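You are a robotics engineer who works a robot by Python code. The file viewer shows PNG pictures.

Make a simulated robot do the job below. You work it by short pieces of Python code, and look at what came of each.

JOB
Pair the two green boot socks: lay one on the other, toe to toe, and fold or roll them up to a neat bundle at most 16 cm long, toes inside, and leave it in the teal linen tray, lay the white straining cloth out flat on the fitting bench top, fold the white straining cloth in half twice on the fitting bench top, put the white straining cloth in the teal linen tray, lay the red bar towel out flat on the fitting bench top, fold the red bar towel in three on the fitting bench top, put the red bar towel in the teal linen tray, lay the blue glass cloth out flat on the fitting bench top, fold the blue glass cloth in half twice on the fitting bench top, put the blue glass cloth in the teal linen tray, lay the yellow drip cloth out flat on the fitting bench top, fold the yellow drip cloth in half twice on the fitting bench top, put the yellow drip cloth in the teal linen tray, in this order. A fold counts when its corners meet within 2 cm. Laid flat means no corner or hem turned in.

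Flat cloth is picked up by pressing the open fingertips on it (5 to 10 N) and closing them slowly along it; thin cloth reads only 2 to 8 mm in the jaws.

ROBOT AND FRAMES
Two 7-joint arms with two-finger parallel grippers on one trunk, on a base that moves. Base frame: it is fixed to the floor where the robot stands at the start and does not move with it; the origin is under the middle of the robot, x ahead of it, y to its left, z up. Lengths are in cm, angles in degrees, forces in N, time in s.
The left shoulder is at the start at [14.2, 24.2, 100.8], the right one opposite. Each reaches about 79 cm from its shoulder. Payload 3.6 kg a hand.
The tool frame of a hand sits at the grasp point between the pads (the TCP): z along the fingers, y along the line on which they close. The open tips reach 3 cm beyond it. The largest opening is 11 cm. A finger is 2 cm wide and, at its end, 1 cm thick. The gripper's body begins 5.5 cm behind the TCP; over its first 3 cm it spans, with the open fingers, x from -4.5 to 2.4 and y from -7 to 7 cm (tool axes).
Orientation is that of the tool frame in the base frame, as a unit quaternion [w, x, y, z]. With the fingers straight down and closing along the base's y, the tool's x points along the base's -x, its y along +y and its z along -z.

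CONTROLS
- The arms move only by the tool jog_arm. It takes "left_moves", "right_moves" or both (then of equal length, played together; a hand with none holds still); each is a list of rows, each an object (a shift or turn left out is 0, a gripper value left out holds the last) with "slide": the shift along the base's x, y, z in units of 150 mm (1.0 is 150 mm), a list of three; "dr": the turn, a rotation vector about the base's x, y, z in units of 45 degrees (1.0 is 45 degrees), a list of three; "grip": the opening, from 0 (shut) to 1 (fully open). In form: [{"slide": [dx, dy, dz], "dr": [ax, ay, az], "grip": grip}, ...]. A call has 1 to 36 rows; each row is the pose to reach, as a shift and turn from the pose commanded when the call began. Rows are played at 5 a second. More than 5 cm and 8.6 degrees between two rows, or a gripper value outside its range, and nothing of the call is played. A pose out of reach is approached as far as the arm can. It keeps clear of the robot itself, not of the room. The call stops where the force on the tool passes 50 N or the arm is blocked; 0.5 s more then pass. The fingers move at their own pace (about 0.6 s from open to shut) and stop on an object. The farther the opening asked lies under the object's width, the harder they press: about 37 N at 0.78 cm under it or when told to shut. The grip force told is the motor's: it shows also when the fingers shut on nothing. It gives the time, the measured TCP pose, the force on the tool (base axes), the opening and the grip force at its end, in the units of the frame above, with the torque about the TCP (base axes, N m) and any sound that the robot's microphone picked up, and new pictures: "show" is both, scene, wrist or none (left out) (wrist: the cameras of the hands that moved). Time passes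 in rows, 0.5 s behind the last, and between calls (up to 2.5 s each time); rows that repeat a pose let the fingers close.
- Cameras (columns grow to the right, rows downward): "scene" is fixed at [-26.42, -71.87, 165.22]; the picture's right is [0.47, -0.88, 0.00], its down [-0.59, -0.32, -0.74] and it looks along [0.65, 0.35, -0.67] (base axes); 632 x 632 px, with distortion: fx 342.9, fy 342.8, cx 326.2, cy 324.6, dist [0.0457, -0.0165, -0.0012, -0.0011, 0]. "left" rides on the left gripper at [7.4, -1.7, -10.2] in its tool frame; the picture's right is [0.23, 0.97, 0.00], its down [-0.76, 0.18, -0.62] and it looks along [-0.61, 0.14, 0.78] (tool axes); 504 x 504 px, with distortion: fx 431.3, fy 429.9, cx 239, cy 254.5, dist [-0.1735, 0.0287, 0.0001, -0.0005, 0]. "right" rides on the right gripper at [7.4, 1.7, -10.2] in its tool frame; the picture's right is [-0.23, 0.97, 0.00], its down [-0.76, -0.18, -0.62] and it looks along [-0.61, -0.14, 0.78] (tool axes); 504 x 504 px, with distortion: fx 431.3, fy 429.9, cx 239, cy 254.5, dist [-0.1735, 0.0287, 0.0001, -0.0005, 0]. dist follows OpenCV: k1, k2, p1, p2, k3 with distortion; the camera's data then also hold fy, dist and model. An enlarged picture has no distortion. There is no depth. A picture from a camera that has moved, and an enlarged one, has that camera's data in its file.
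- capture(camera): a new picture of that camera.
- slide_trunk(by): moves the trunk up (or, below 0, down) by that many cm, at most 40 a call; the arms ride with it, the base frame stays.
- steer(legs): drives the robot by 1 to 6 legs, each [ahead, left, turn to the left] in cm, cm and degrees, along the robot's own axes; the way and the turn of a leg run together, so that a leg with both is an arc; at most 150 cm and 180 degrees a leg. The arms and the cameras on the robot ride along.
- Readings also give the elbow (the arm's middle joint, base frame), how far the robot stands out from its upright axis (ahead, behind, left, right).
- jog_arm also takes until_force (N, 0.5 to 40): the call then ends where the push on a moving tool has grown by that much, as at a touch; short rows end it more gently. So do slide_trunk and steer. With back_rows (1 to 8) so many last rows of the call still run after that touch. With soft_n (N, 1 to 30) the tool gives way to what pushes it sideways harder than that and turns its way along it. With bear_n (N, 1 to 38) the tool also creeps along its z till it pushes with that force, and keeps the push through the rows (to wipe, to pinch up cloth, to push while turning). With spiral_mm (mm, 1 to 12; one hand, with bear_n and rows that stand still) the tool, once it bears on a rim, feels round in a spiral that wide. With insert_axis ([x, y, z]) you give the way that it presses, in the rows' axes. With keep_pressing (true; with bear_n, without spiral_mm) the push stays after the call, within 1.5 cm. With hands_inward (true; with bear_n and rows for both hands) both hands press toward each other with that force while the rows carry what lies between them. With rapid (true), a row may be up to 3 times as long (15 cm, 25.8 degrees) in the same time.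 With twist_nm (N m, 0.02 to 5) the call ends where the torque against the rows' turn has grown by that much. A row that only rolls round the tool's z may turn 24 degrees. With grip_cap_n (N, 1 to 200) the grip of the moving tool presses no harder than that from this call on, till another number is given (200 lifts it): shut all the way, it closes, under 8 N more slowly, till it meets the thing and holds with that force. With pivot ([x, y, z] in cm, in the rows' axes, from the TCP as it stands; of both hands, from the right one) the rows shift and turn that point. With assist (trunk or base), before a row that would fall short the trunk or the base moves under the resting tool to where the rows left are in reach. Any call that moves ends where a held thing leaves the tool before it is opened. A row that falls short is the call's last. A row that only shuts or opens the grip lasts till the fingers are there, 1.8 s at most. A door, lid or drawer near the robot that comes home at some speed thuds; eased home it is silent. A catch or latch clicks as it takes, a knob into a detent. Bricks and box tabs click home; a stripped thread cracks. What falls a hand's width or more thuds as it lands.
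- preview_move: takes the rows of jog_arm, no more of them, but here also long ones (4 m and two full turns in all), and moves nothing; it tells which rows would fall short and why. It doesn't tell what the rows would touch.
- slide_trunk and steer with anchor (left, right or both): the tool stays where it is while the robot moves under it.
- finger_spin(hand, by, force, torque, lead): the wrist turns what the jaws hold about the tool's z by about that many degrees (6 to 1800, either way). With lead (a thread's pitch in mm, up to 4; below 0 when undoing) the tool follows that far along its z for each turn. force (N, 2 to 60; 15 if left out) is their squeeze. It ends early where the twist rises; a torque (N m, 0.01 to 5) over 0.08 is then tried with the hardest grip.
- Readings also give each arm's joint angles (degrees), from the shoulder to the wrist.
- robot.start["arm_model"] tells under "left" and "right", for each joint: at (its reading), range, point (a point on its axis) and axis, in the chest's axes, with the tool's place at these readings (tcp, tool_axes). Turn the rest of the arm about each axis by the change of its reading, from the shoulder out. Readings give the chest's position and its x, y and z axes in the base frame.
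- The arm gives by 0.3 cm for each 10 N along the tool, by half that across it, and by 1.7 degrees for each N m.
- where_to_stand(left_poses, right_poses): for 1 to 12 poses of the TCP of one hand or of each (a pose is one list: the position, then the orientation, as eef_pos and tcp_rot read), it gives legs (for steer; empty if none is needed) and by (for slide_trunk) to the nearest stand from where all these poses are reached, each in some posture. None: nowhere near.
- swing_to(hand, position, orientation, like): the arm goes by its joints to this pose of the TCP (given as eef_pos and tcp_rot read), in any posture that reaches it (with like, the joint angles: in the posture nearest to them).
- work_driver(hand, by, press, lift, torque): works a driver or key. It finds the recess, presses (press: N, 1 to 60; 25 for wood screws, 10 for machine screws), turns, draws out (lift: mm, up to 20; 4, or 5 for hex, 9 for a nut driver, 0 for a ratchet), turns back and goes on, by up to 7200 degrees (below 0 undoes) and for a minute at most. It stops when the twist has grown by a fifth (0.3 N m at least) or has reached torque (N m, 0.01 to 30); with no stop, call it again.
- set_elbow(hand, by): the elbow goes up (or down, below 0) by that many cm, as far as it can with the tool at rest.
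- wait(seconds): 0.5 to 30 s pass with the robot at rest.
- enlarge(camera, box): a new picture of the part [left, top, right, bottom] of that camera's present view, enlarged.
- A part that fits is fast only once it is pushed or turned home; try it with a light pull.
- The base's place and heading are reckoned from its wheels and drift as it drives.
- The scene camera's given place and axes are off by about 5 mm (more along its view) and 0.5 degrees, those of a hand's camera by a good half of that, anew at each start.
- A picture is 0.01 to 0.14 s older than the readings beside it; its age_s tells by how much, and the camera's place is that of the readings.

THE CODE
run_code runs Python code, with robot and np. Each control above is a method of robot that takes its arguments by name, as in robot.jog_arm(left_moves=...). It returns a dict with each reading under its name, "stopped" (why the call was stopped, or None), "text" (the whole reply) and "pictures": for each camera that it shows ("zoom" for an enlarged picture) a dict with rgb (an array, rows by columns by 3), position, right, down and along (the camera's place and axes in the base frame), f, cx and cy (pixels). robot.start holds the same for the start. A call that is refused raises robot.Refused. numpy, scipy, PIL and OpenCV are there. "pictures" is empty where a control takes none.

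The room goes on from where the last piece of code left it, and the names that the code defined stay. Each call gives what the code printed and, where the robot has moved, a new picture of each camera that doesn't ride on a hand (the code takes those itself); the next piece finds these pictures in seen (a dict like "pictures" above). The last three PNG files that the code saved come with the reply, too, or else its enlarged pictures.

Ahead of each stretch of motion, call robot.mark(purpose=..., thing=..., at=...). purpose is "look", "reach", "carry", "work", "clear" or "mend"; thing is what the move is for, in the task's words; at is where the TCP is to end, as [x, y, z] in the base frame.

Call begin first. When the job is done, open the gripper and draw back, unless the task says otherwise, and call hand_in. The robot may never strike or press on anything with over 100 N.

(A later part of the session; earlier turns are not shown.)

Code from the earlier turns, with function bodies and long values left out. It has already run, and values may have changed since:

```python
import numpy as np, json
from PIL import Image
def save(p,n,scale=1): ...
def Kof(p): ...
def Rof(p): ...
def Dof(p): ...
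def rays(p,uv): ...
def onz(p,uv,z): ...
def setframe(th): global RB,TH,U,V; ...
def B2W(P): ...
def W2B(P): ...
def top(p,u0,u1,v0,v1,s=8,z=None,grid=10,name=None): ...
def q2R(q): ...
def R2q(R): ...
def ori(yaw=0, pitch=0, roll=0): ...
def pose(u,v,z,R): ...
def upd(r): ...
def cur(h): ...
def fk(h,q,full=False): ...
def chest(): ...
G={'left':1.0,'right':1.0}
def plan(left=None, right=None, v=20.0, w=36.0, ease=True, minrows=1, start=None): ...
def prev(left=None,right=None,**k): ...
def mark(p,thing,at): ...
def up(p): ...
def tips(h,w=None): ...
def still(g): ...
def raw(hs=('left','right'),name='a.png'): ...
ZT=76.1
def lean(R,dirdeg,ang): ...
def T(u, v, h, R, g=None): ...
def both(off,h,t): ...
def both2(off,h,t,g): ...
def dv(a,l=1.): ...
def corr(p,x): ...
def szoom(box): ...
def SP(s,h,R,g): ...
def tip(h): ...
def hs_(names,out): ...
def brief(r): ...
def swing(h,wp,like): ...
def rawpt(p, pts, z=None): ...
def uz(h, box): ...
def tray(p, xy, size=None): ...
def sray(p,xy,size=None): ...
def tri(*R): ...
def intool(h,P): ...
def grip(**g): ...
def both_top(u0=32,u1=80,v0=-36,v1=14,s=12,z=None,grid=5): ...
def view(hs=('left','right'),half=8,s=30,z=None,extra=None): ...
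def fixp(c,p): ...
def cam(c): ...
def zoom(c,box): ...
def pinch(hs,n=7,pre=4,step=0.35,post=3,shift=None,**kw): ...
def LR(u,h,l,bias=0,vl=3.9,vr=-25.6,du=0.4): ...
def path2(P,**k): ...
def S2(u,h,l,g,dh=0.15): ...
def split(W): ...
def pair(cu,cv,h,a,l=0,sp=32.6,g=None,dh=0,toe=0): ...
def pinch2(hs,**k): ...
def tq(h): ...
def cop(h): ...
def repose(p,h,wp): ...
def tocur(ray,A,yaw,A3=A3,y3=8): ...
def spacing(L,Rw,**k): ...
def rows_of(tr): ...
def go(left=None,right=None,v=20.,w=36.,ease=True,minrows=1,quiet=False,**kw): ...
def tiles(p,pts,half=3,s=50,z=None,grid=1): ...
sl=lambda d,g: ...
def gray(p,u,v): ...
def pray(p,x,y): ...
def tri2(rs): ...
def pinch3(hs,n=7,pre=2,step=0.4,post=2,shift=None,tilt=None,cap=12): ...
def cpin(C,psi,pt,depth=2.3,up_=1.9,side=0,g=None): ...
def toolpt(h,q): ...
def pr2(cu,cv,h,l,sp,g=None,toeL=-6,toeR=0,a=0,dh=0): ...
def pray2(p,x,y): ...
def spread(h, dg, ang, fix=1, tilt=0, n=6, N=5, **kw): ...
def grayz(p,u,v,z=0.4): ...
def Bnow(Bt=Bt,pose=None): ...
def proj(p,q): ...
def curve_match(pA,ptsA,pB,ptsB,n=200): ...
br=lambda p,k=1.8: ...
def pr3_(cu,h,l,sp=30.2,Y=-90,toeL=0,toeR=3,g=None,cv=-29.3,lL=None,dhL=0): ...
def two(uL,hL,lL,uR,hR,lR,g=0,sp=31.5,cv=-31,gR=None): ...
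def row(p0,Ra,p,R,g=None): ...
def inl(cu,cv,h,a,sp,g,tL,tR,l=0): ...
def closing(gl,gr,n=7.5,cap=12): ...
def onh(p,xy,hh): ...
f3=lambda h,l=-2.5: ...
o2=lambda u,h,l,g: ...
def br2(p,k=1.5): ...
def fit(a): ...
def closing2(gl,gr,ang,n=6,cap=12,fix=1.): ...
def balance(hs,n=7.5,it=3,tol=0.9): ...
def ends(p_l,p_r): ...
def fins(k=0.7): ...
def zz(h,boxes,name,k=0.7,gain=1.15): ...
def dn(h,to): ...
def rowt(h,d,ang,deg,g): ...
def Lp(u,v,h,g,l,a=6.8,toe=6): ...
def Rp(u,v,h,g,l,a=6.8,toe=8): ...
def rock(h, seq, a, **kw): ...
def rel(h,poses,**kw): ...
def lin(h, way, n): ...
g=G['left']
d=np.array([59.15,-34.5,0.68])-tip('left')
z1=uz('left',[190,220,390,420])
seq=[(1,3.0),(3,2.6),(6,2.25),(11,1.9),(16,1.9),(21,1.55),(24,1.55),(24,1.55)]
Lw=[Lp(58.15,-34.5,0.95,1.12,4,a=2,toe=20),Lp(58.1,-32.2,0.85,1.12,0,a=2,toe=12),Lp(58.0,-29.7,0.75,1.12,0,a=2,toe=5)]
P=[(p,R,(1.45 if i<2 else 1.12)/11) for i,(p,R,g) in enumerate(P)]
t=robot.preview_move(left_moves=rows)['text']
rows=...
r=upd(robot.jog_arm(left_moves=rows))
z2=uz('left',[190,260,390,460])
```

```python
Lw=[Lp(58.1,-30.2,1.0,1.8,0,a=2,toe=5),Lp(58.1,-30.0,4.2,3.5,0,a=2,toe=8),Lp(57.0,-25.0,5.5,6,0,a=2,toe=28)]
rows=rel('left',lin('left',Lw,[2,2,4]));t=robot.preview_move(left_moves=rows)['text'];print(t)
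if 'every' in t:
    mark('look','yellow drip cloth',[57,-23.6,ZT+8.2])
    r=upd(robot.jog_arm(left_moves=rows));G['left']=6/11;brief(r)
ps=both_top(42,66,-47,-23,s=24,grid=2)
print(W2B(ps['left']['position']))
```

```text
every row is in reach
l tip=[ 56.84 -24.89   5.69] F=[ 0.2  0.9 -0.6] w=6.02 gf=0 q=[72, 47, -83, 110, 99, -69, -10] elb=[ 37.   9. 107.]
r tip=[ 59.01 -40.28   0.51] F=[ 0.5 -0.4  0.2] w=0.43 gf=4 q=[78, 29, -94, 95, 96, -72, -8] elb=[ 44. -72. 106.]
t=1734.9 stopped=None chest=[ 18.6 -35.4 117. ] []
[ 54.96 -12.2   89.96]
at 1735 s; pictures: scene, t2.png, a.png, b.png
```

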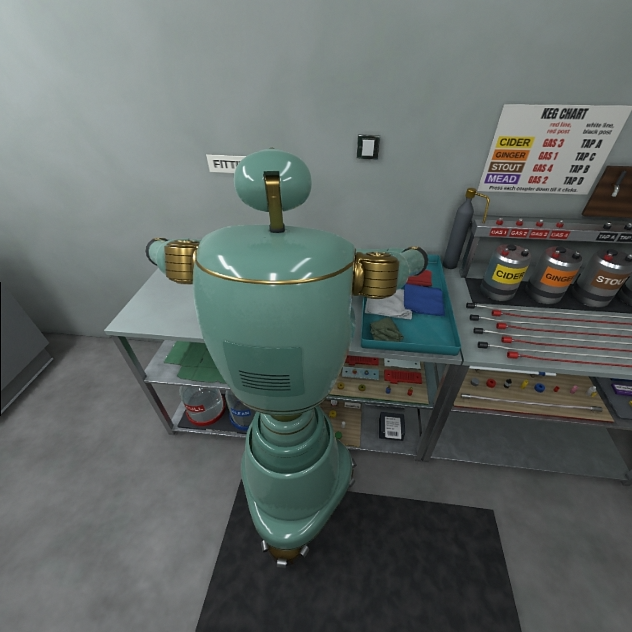

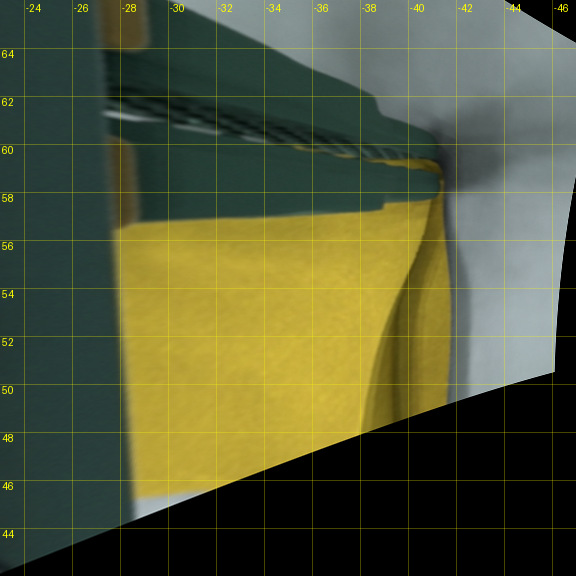

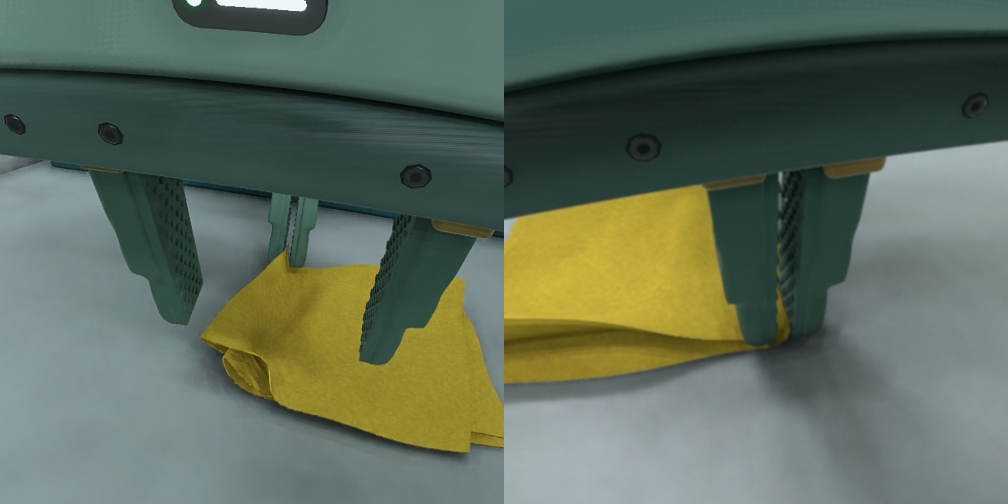

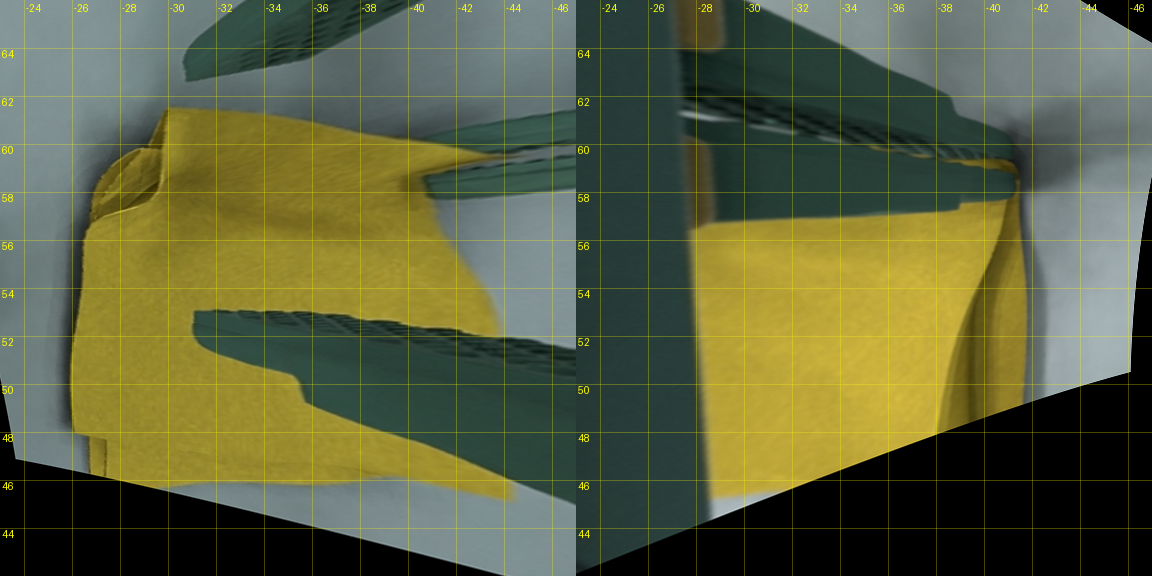

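```python
z1=uz('left',[190,315,300,425]);z2=uz('left',[384,350,504,470])
Image.fromarray(np.clip((np.hstack([up(z1),up(z2)])/255)**0.6*1.25*255,0,255).astype(np.uint8)).resize((1600,800),Image.LANCZOS).save('c.png')
```

```text
at 1735 s; pictures: c.png
```

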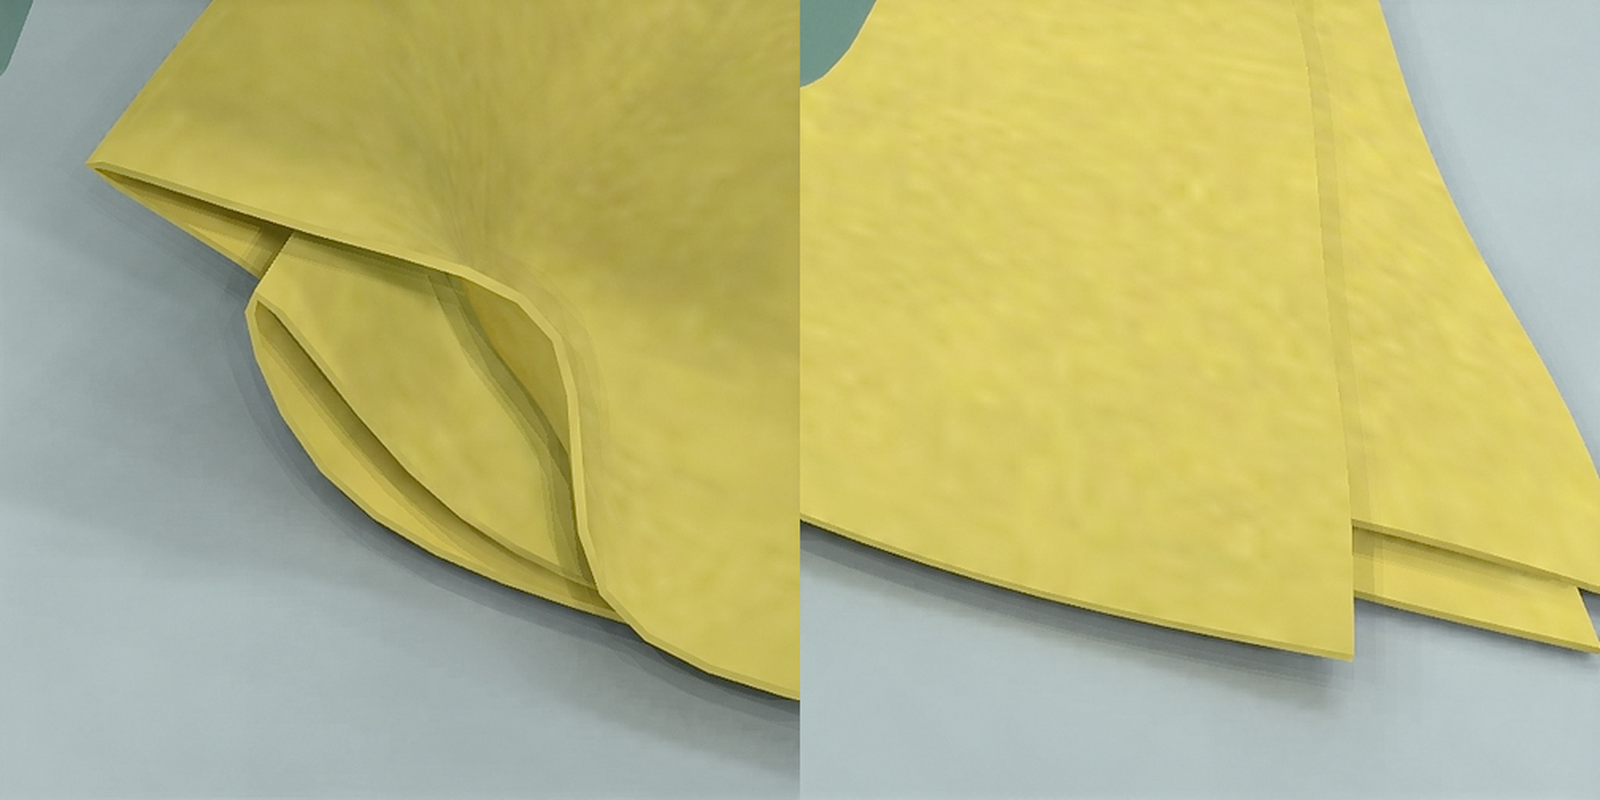

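```python
import io,contextlib
def ok(L,Rw):
    with contextlib.redirect_stdout(io.StringIO()): t=prev(L,Rw)
    return t
for a in(-40,-20,0,30,60,90):
  for toe in(-30,-42):
    Rw=[Rp(57.5,-38.5,5,None,0,a=a*0.3,toe=0),Rp(54,-36,12,None,0,a=a*0.7,toe=toe*0.8),Rp(52,-36,22,None,0,a=a,toe=toe)]
    Lw=[Lp(52,-15,10,6,0,a=2,toe=28)]*3
    print(a,toe,ok(Lw,Rw)[:230])
```

```text
-40 -30 right hand would fall short: row 11 (row 11: joint 5 at its end (1 is at the shoulder); short by 1.8 cm and 2.0 degrees; the last pose is in reach with the trunk moved by 5.0 cm; with assist the robot looks for a place from which 
-40 -42 right hand would fall short: row 10, 11, 12 (row 10: joint 5 at its end (1 is at the shoulder); short by 1.2 cm and 2.0 degrees; another posture of the arm reaches the last pose; with assist the robot looks for a place from which 
-20 -30 every row is in reach
-20 -42 right hand would fall short: row 11, 12 (row 11: joint 5 at its end (1 is at the shoulder); short by 2.9 cm and 3.0 degrees; another posture of the arm reaches the last pose; with assist the robot looks for a place from which the 
0 -30 every row is in reach
0 -42 every row is in reach
30 -30 every row is in reach
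30 -42 every row is in reach
60 -30 every row is in reach
60 -42 every row is in reach
90 -30 every row is in reach
90 -42 every row is in reach
at 1735 s; pictures: scene
```

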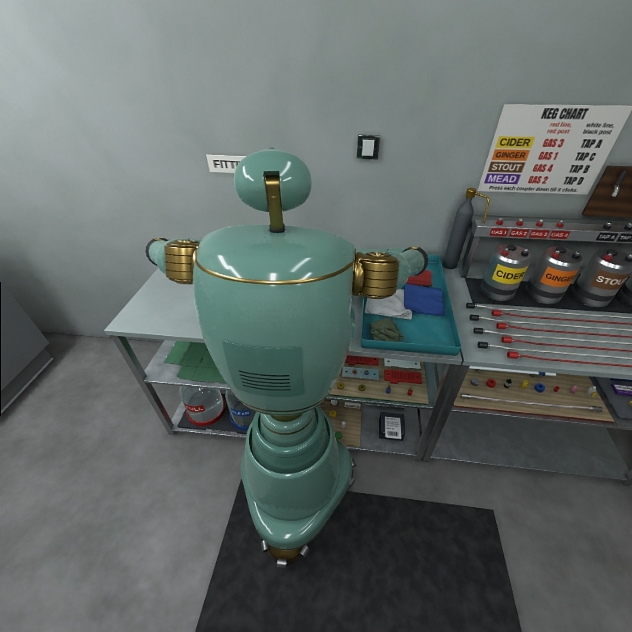

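```python
Rw=[Rp(57.7,-38.8,5,None,0,a=0,toe=0),Rp(55.3,-36.8,12,None,0,a=-4,toe=-26),Rp(54,-35.5,19.5,None,0,a=5,toe=-40),Rp(56,-36,23,None,0,a=75,toe=-42)]
Lw=[Lp(56,-18,7,8,0,a=1,toe=32),Lp(55.5,-14,8.5,10,0,a=0,toe=38),Lp(55.5,-14,9,10.8,0,a=0,toe=40),Lp(57,-17,9,10.8,0,a=0,toe=40)]
t=ok(Lw,Rw);print(t)
if 'every' in t:
    mark('mend','yellow drip cloth',[54,-35.5,ZT+25.2])
    r=go(Lw,Rw,v=10,w=28)
ps=view(half=9,s=28)
```

```text
every row is in reach
l tip=[ 57.14 -17.08   8.81] F=[-0.3  0.2  0. ] w=10.81 gf=0 q=[68, 61, -75, 107, 122, -66, -40] elb=[ 32.  15. 108.]
r tip=[ 56.22 -35.98  23.11] F=[0.2 0.  0.5] w=0.42 gf=4 q=[109, 5, -98, 121, 114, -138, 1] elb=[ 48. -59. 121.]
t=1740.7 stopped=None chest=[ 18.4 -35.3 116.8] []
at 1741 s; pictures: scene, t.png, a.png, b.png
```

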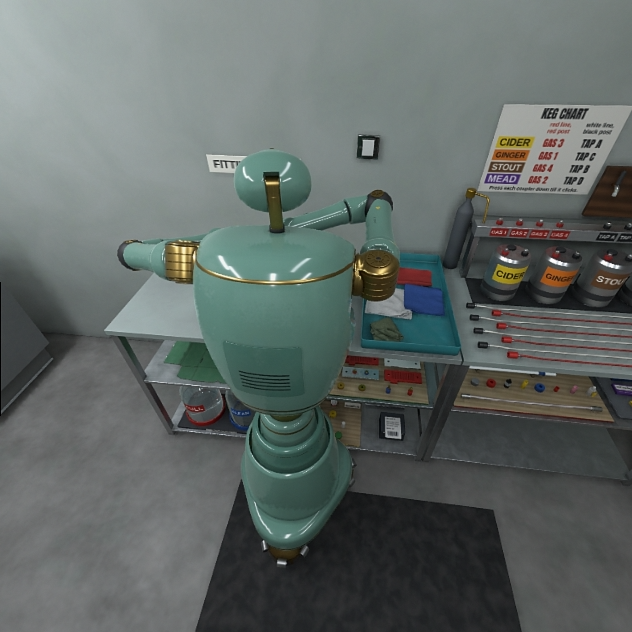

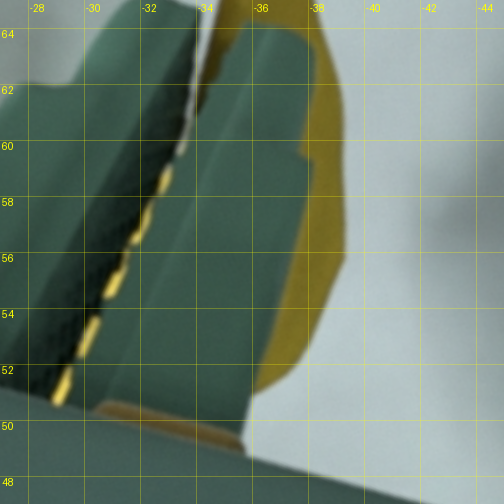

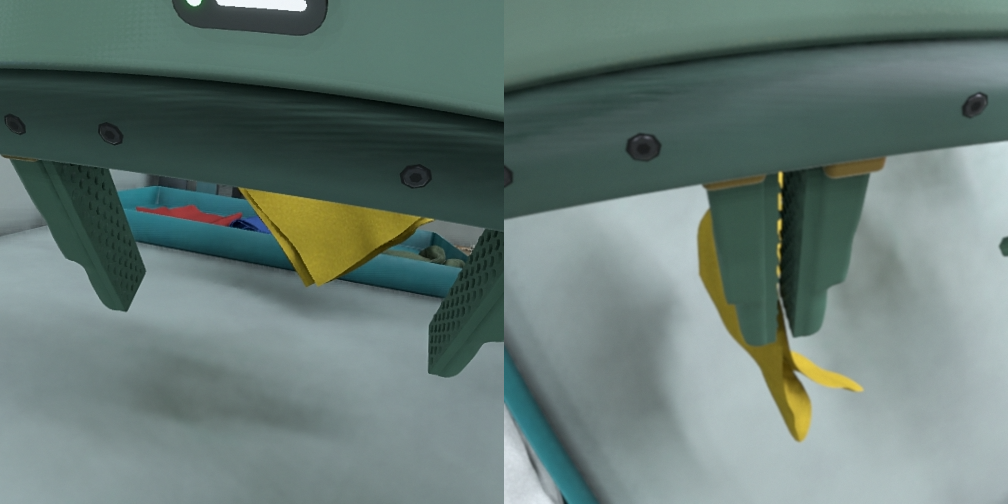

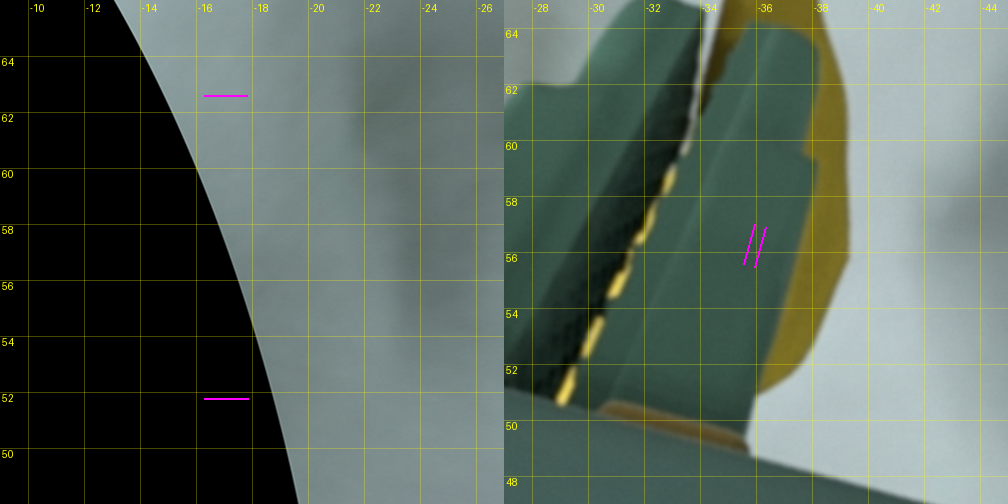

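```python
z1=uz('left',[265,210,365,310]);z2=uz('left',[350,180,450,280])
Lw=[Lp(54.5,-17,13,10.8,0,a=0,toe=58)]
t=ok(Lw,None);print(t)
if 'every' in t:
    mark('look','yellow drip cloth',[54.5,-14.5,ZT+14.6])
    r=go(Lw,None,v=12)
p=cam('left');z3=uz('left',[150,170,460,480])
Image.fromarray(np.clip((np.hstack([up(z1),up(z2)])/255)**0.7*1.15*255,0,255).astype(np.uint8)).save('a.png')
Image.fromarray(np.hstack([up(p),np.clip((up(z3)/255)**0.7*1.15*255,0,255).astype(np.uint8)])).save('b.png')
```

```text
every row is in reach
l tip=[ 54.4  -17.04  13.25] F=[ 0.9 -0.5 -0.4] w=10.81 gf=0 q=[56, 69, -65, 109, 144, -60, -62] elb=[ 27.  17. 108.]
r tip=[ 56.22 -35.98  23.09] F=[-0.3 -0.1  0.1] w=0.42 gf=4 q=[109, 5, -98, 121, 114, -138, 1] elb=[ 48. -59. 121.]
t=1742.8 stopped=None chest=[ 18.4 -35.3 116.8] []
at 1743 s; pictures: scene, a.png, b.png
```

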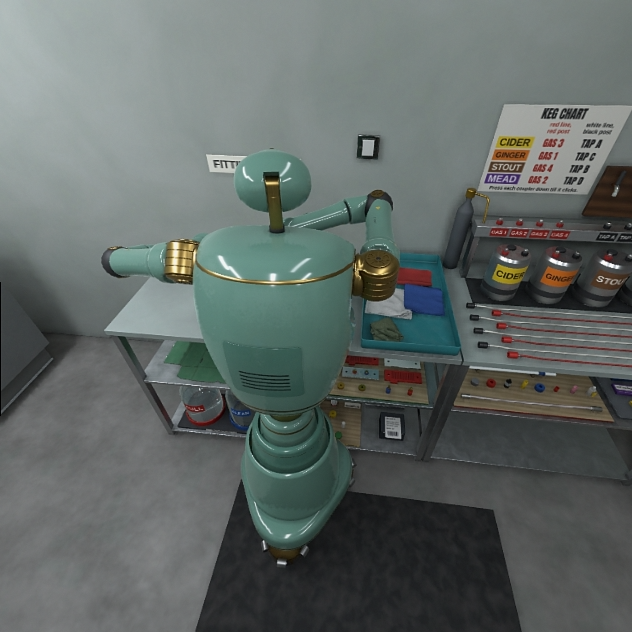

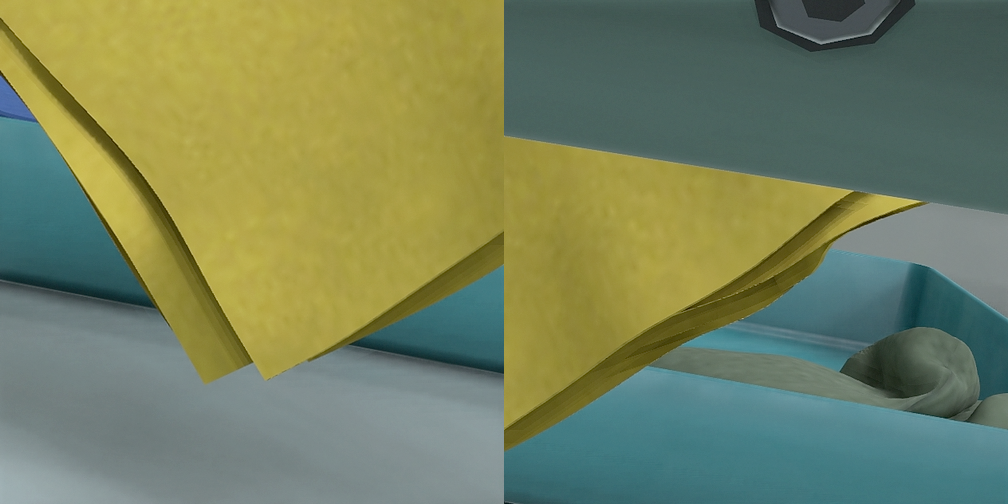

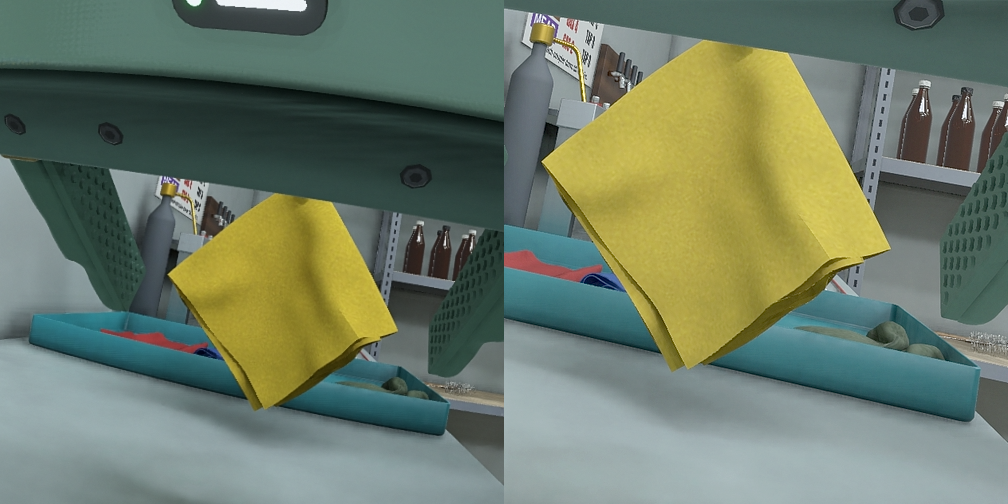

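```python
zs=[uz('left',[220,345,304,429]),uz('left',[325,295,409,379]),uz('left',[155,240,239,324])]
Image.fromarray(np.clip((np.hstack([up(z) for z in zs])/255)**0.65*1.2*255,0,255).astype(np.uint8)).save('a.png')
z=uz('right',[210,320,394,504]);Image.fromarray(np.clip((up(z)/255)**0.65*1.2*255,0,255).astype(np.uint8)).save('b.png')
print(W2B(p['position']))
```

```text
[53.13 -1.78 90.22]
at 1743 s; pictures: a.png, b.png
```

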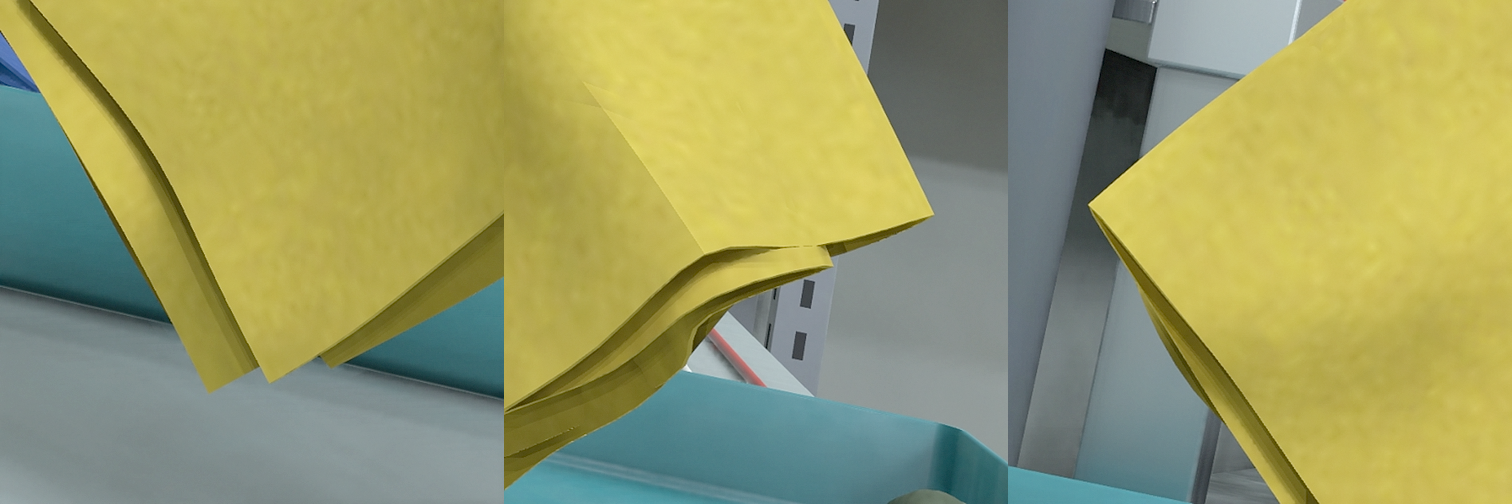

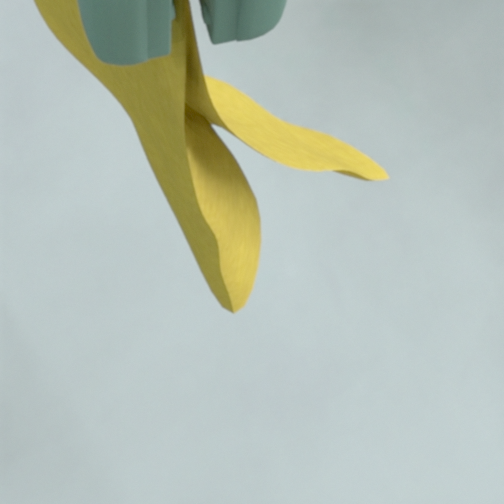

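```python
c=tray(zs[0],(272,382),504) if False else None
Rw=[Rp(56,-27,22,None,6,a=84,toe=-42),Rp(56,-22,19.8,None,14,a=86,toe=-42),Rp(56,-24,17.2,None,18,a=86,toe=-42),Rp(56,-28,14.5,None,20,a=86,toe=-42),Rp(56,-33,10.5,None,20,a=83,toe=-39),Rp(56,-38.5,5.5,None,18,a=77,toe=-33),Rp(56,-43,1.7,None,15,a=70,toe=-26)]
Lw=[Lp(54.5,-9,14,10.8,0,a=0,toe=42),Lp(55,-5,14,10.8,0,a=0,toe=30),Lp(55,-6,13.5,10.8,0,a=0,toe=27),Lp(55,-9,13,10.8,0,a=0,toe=24),Lp(55,-13,12.5,10.8,0,a=0,toe=20),Lp(55,-17,12.5,10.8,0,a=0,toe=15),Lp(55,-20,12.5,10.8,0,a=0,toe=12)]
t=ok(Lw,Rw);print(t)
if 'every' in t:
    mark('work','yellow drip cloth',[55,-43.3,ZT+4.3])
    r=go(Lw,Rw,v=11,w=28)
ps=both_top(42,70,-48,-20,s=21,grid=2)
```

```text
every row is in reach
l tip=[ 55.23 -19.91  12.23] F=[-1.4 -0.4 -0.2] w=10.81 gf=0 q=[84, 49, -82, 118, 111, -95, 7] elb=[ 38.  10. 111.]
r tip=[ 55.92 -43.12   1.61] F=[-0.1 -0.7  0.6] w=0.42 gf=3 q=[70, 32, -98, 121, 54, -99, -29] elb=[ 41. -73. 102.]
t=1748.0 stopped=None chest=[ 18.4 -35.3 116.9] []
at 1748 s; pictures: scene, t2.png, a.png, b.png
```

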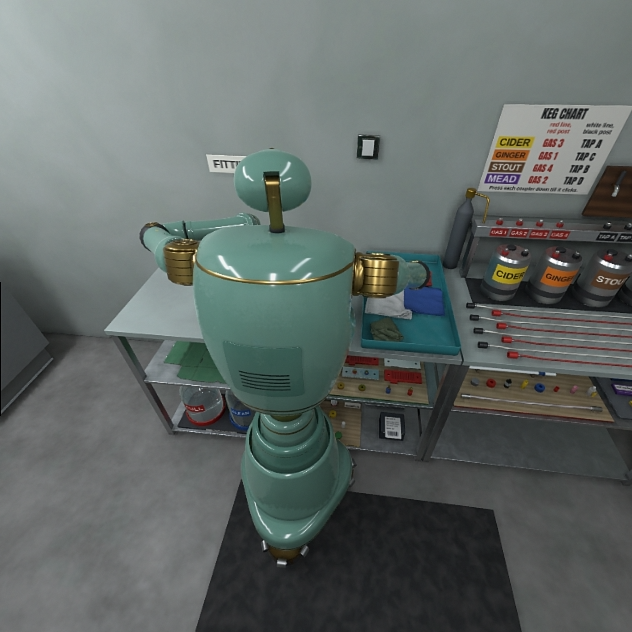

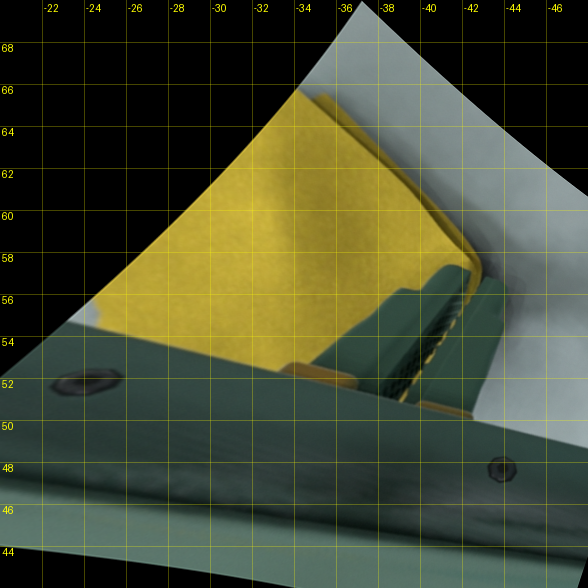

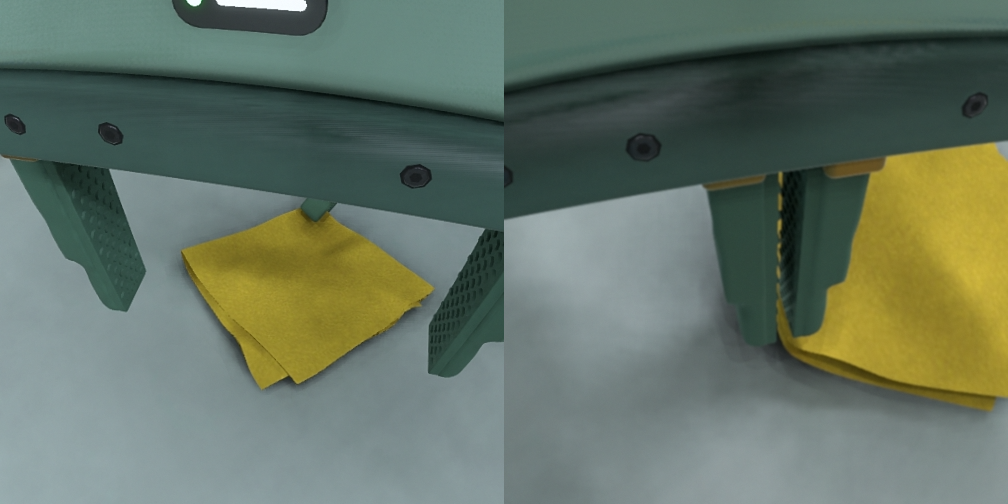

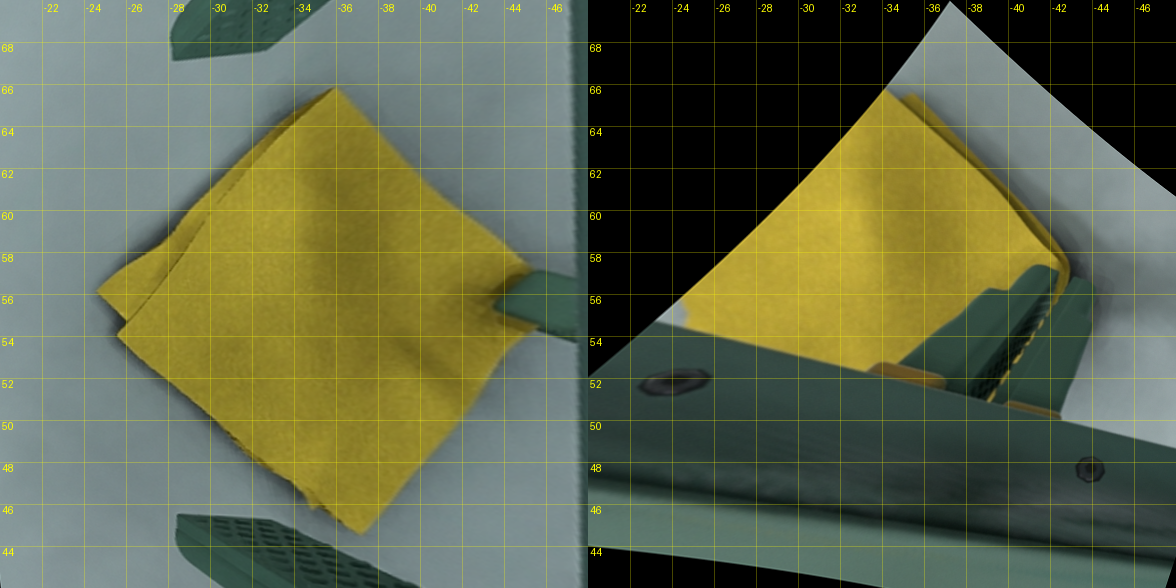

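```python
zs=[uz('left',[236,325,320,409]),uz('left',[365,265,449,349]),uz('left',[165,235,249,319])]
Image.fromarray(np.clip((np.hstack([up(z) for z in zs])/255)**0.6*1.25*255,0,255).astype(np.uint8)).save('a.png')
top(zs[0],51,60,-31,-22,s=60,grid=1,name='b.png')
print(W2B(ps['left']['position']))
```

```text
[53.84 -9.92 99.65]
at 1748 s; pictures: a.png, b.png
```

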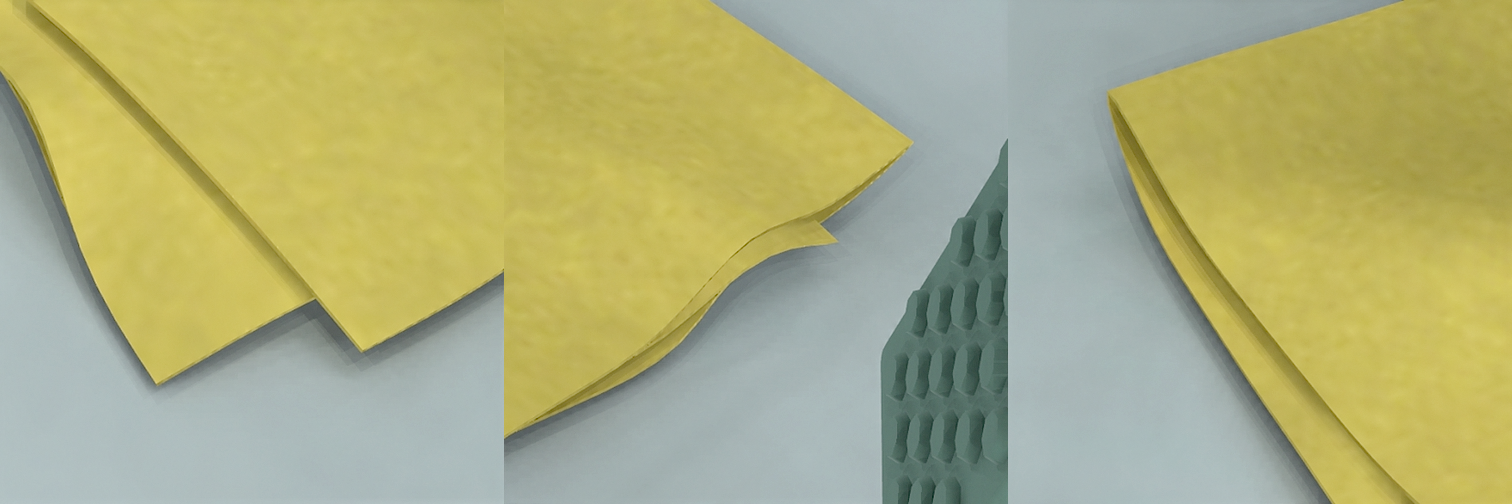

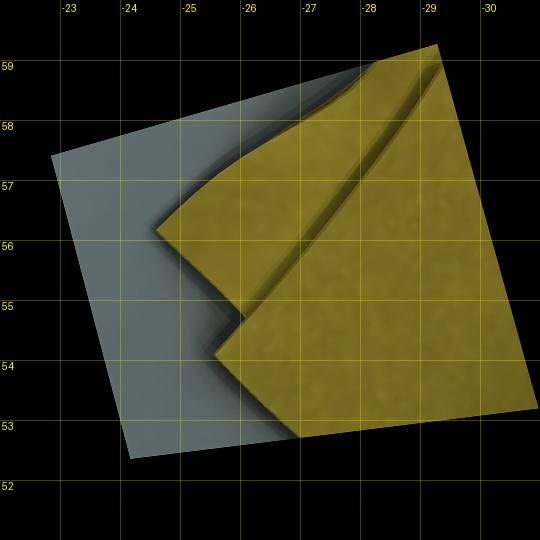

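```python
e=np.array([0.707,0.707]);tt=np.array([-0.707,0.707]);F2=np.array([56.17,-24.4])
c=F2-3.0*e+1.2*tt;print(c)
Lw=[Lp(54,-23.5,7,3,0,a=25,toe=5),Lp(c[0],c[1],3.0,0,0,a=45,toe=0),Lp(c[0],c[1],1.6,0,0,a=45,toe=0)]
t=ok(Lw,None);print(t)
if 'every' in t:
    mark('mend','yellow drip cloth',[c[0],c[1],ZT+3.2])
    r=go(Lw,None,v=12,grip_cap_n=200)
ps=view(('left',),half=6,s=50,z=ZT+0.4)
z=uz('left',[180,290,394,504]);Image.fromarray(np.clip((up(z)/255)**0.6*1.25*255,0,255).astype(np.uint8)).save('c.png')
```

```text
[ 53.2  -25.67]
every row is in reach
l tip=[ 53.01 -25.87   1.51] F=[ 0.6  0.4 -0.2] w=0.00 gf=27 q=[81, 29, -98, 109, 96, -96, 66] elb=[ 43.   1. 107.]
r tip=[ 55.91 -43.12   1.61] F=[0.7 0.3 0. ] w=0.42 gf=4 q=[70, 32, -98, 121, 54, -99, -29] elb=[ 41. -73. 102.]
t=1750.1 stopped=None chest=[ 18.4 -35.3 116.9] []
at 1750 s; pictures: scene, a.png, b.png, c.png
```

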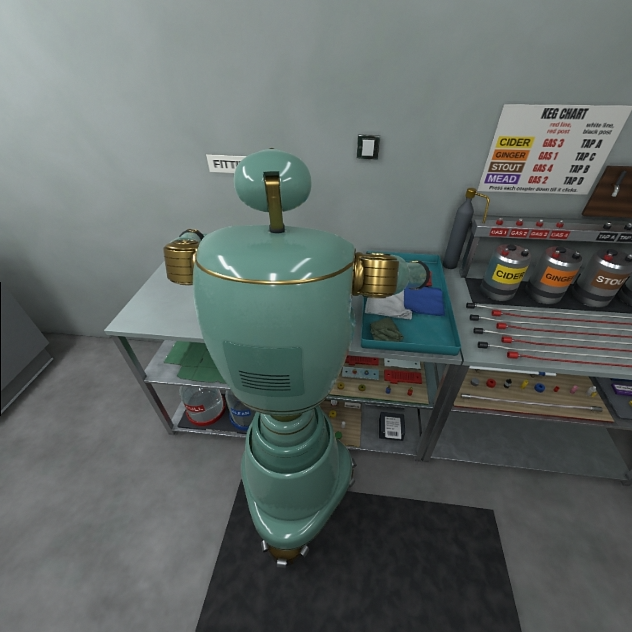

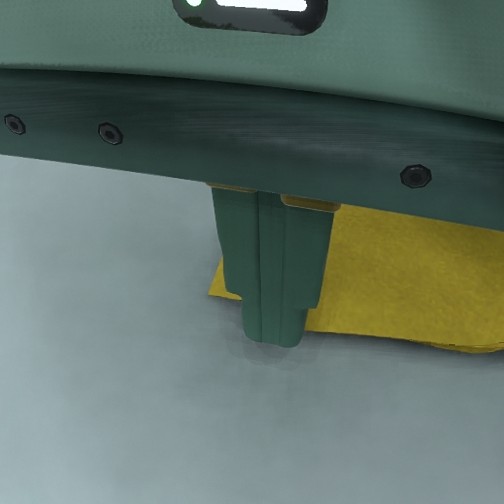

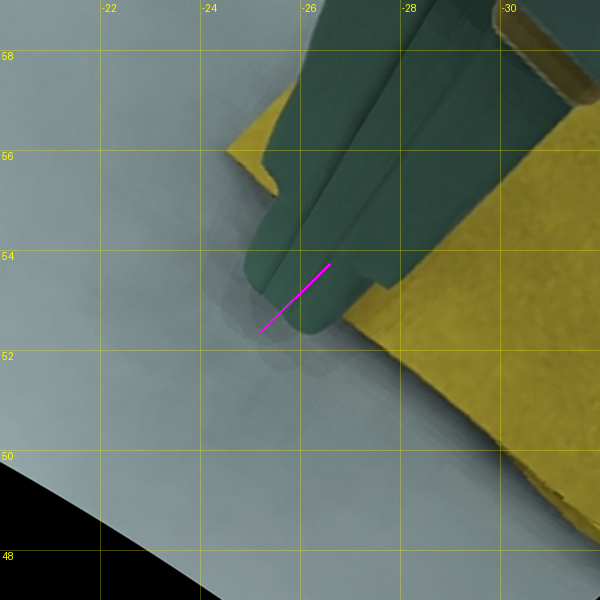

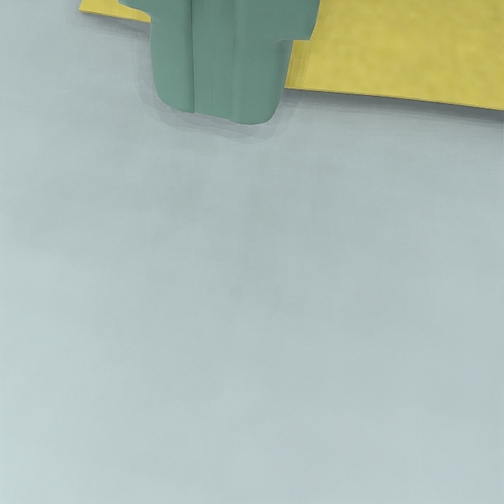

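```python
d=np.array([0,0,0.1-tip('left')[2]])
r=upd(robot.jog_arm(left_moves=[sl(d*0.5,0),sl(d*0.85,0)]+[sl(d,0)]*3,bear_n=2.5));brief(r)
z1=uz('left',[170,220,420,470])
if W2B(r['left_contact_force'])[2]>1.2:
    m=1.9*e-0.1*tt
    r=upd(robot.jog_arm(left_moves=[sl([m[0]*k/6,m[1]*k/6,0],0) for k in range(1,7)],bear_n=2.5));brief(r)
z2=uz('left',[170,220,420,470])
ps=both_top(42,70,-48,-20,s=21,grid=2)
Image.fromarray(np.clip((np.hstack([up(z1),up(z2)])/255)**0.6*1.25*255,0,255).astype(np.uint8)).save('c.png')
```

```text
l tip=[ 53.   -25.97   0.07] F=[-0.4  1.   3.7] w=0.00 gf=28 q=[79, 28, -98, 107, 93, -94, 66] elb=[ 43.   1. 106.]
r tip=[ 55.9  -43.13   1.59] F=[-0.6 -0.4  0.4] w=0.42 gf=4 q=[70, 32, -98, 121, 54, -99, -29] elb=[ 41. -73. 102.]
t=1751.3 stopped=None chest=[ 18.4 -35.3 116.9] ['left_mean force: [-0.32, 0.62, 5.25]', 'right_mean force: [0.41, -0.08, 0.22]']
l tip=[ 54.33 -24.8    0.19] F=[-0.5  0.   2.3] w=0.00 gf=28 q=[79, 30, -97, 106, 94, -94, 62] elb=[ 43.   2. 106.]
r tip=[ 55.9  -43.13   1.62] F=[-0.4  0.5 -0.3] w=0.42 gf=5 q=[70, 32, -98, 121, 54, -99, -29] elb=[ 41. -73. 102.]
t=1752.9 stopped=None chest=[ 18.4 -35.3 116.9] []
at 1753 s; pictures: scene, a.png, b.png, c.png
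```

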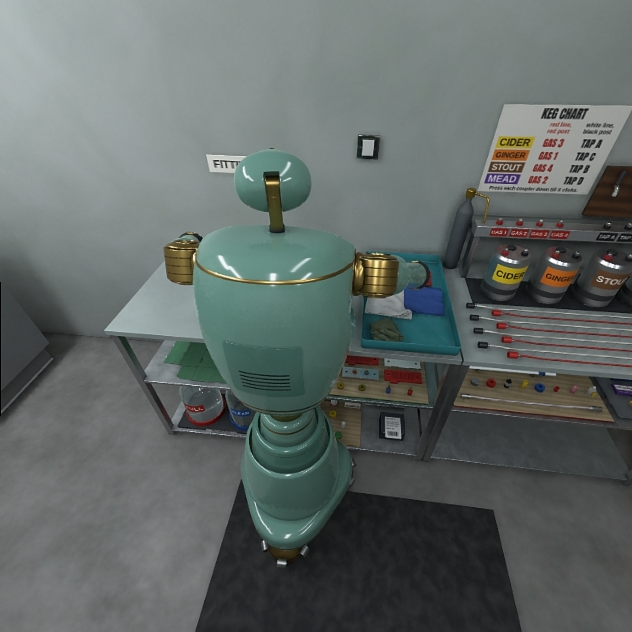

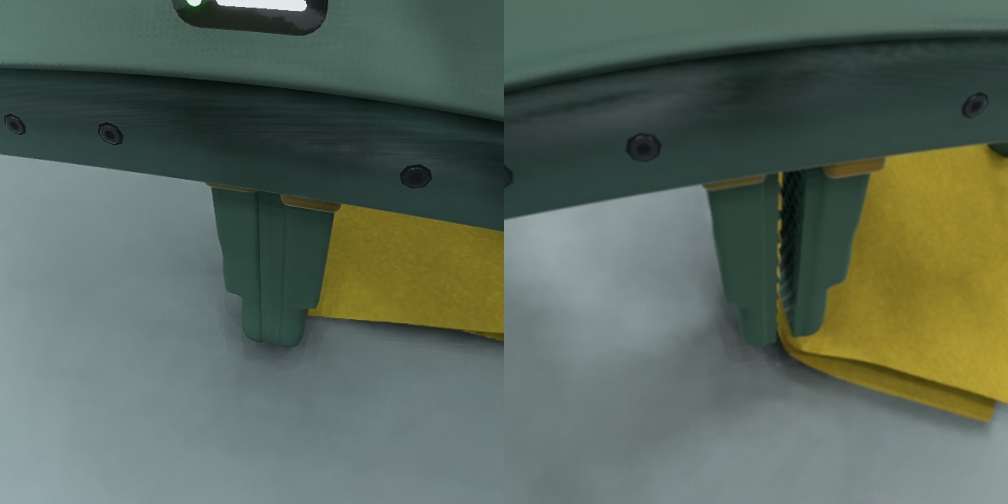

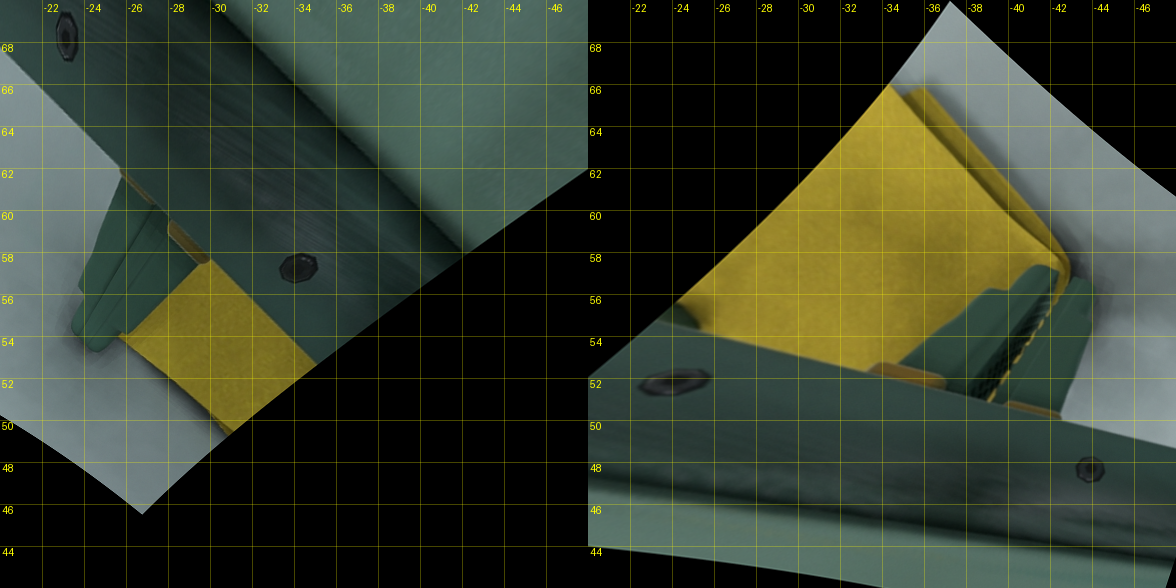

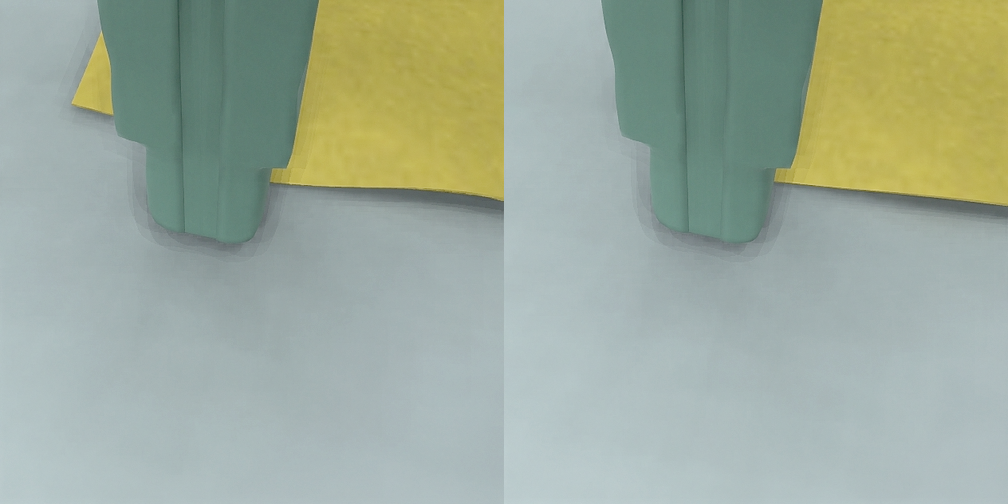

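```python
Lw=[Lp(54.3,-24.7,2.5,0.5,0,a=45,toe=0),Lp(53.5,-23,7,6,0,a=30,toe=10),Lp(53.5,-21,10.5,10.8,0,a=15,toe=18)]
t=ok(Lw,None);print(t)
if 'every' in t:
    mark('clear','yellow drip cloth',[53.3,-20.1,ZT+13.4])
    r=go(Lw,None,v=13)
ps=both_top(42,70,-48,-20,s=21,grid=2)
def zat(h,P,half=42):
    p=cam(h);x,y=504-np.array(proj(p,B2W([P[0],P[1],ZT+(P[2] if len(P)>2 else 0.4)]))).ravel()[:2]
    x=int(np.clip(x,half,504-half));y=int(np.clip(y,half,504-half));return uz(h,[x-half,y-half,x+half,y+half])
```

```text
every row is in reach
l tip=[ 53.49 -20.94  10.44] F=[ 0.2 -0.6  0.2] w=10.86 gf=0 q=[80, 53, -84, 125, 98, -83, 20] elb=[ 37.  12. 110.]
r tip=[ 55.91 -43.14   1.61] F=[ 0.6 -0.2  0.1] w=0.42 gf=4 q=[70, 32, -98, 121, 54, -99, -29] elb=[ 41. -73. 102.]
t=1754.8 stopped=None chest=[ 18.4 -35.3 116.9] []
at 1755 s; pictures: scene, t2.png, a.png, b.png
```

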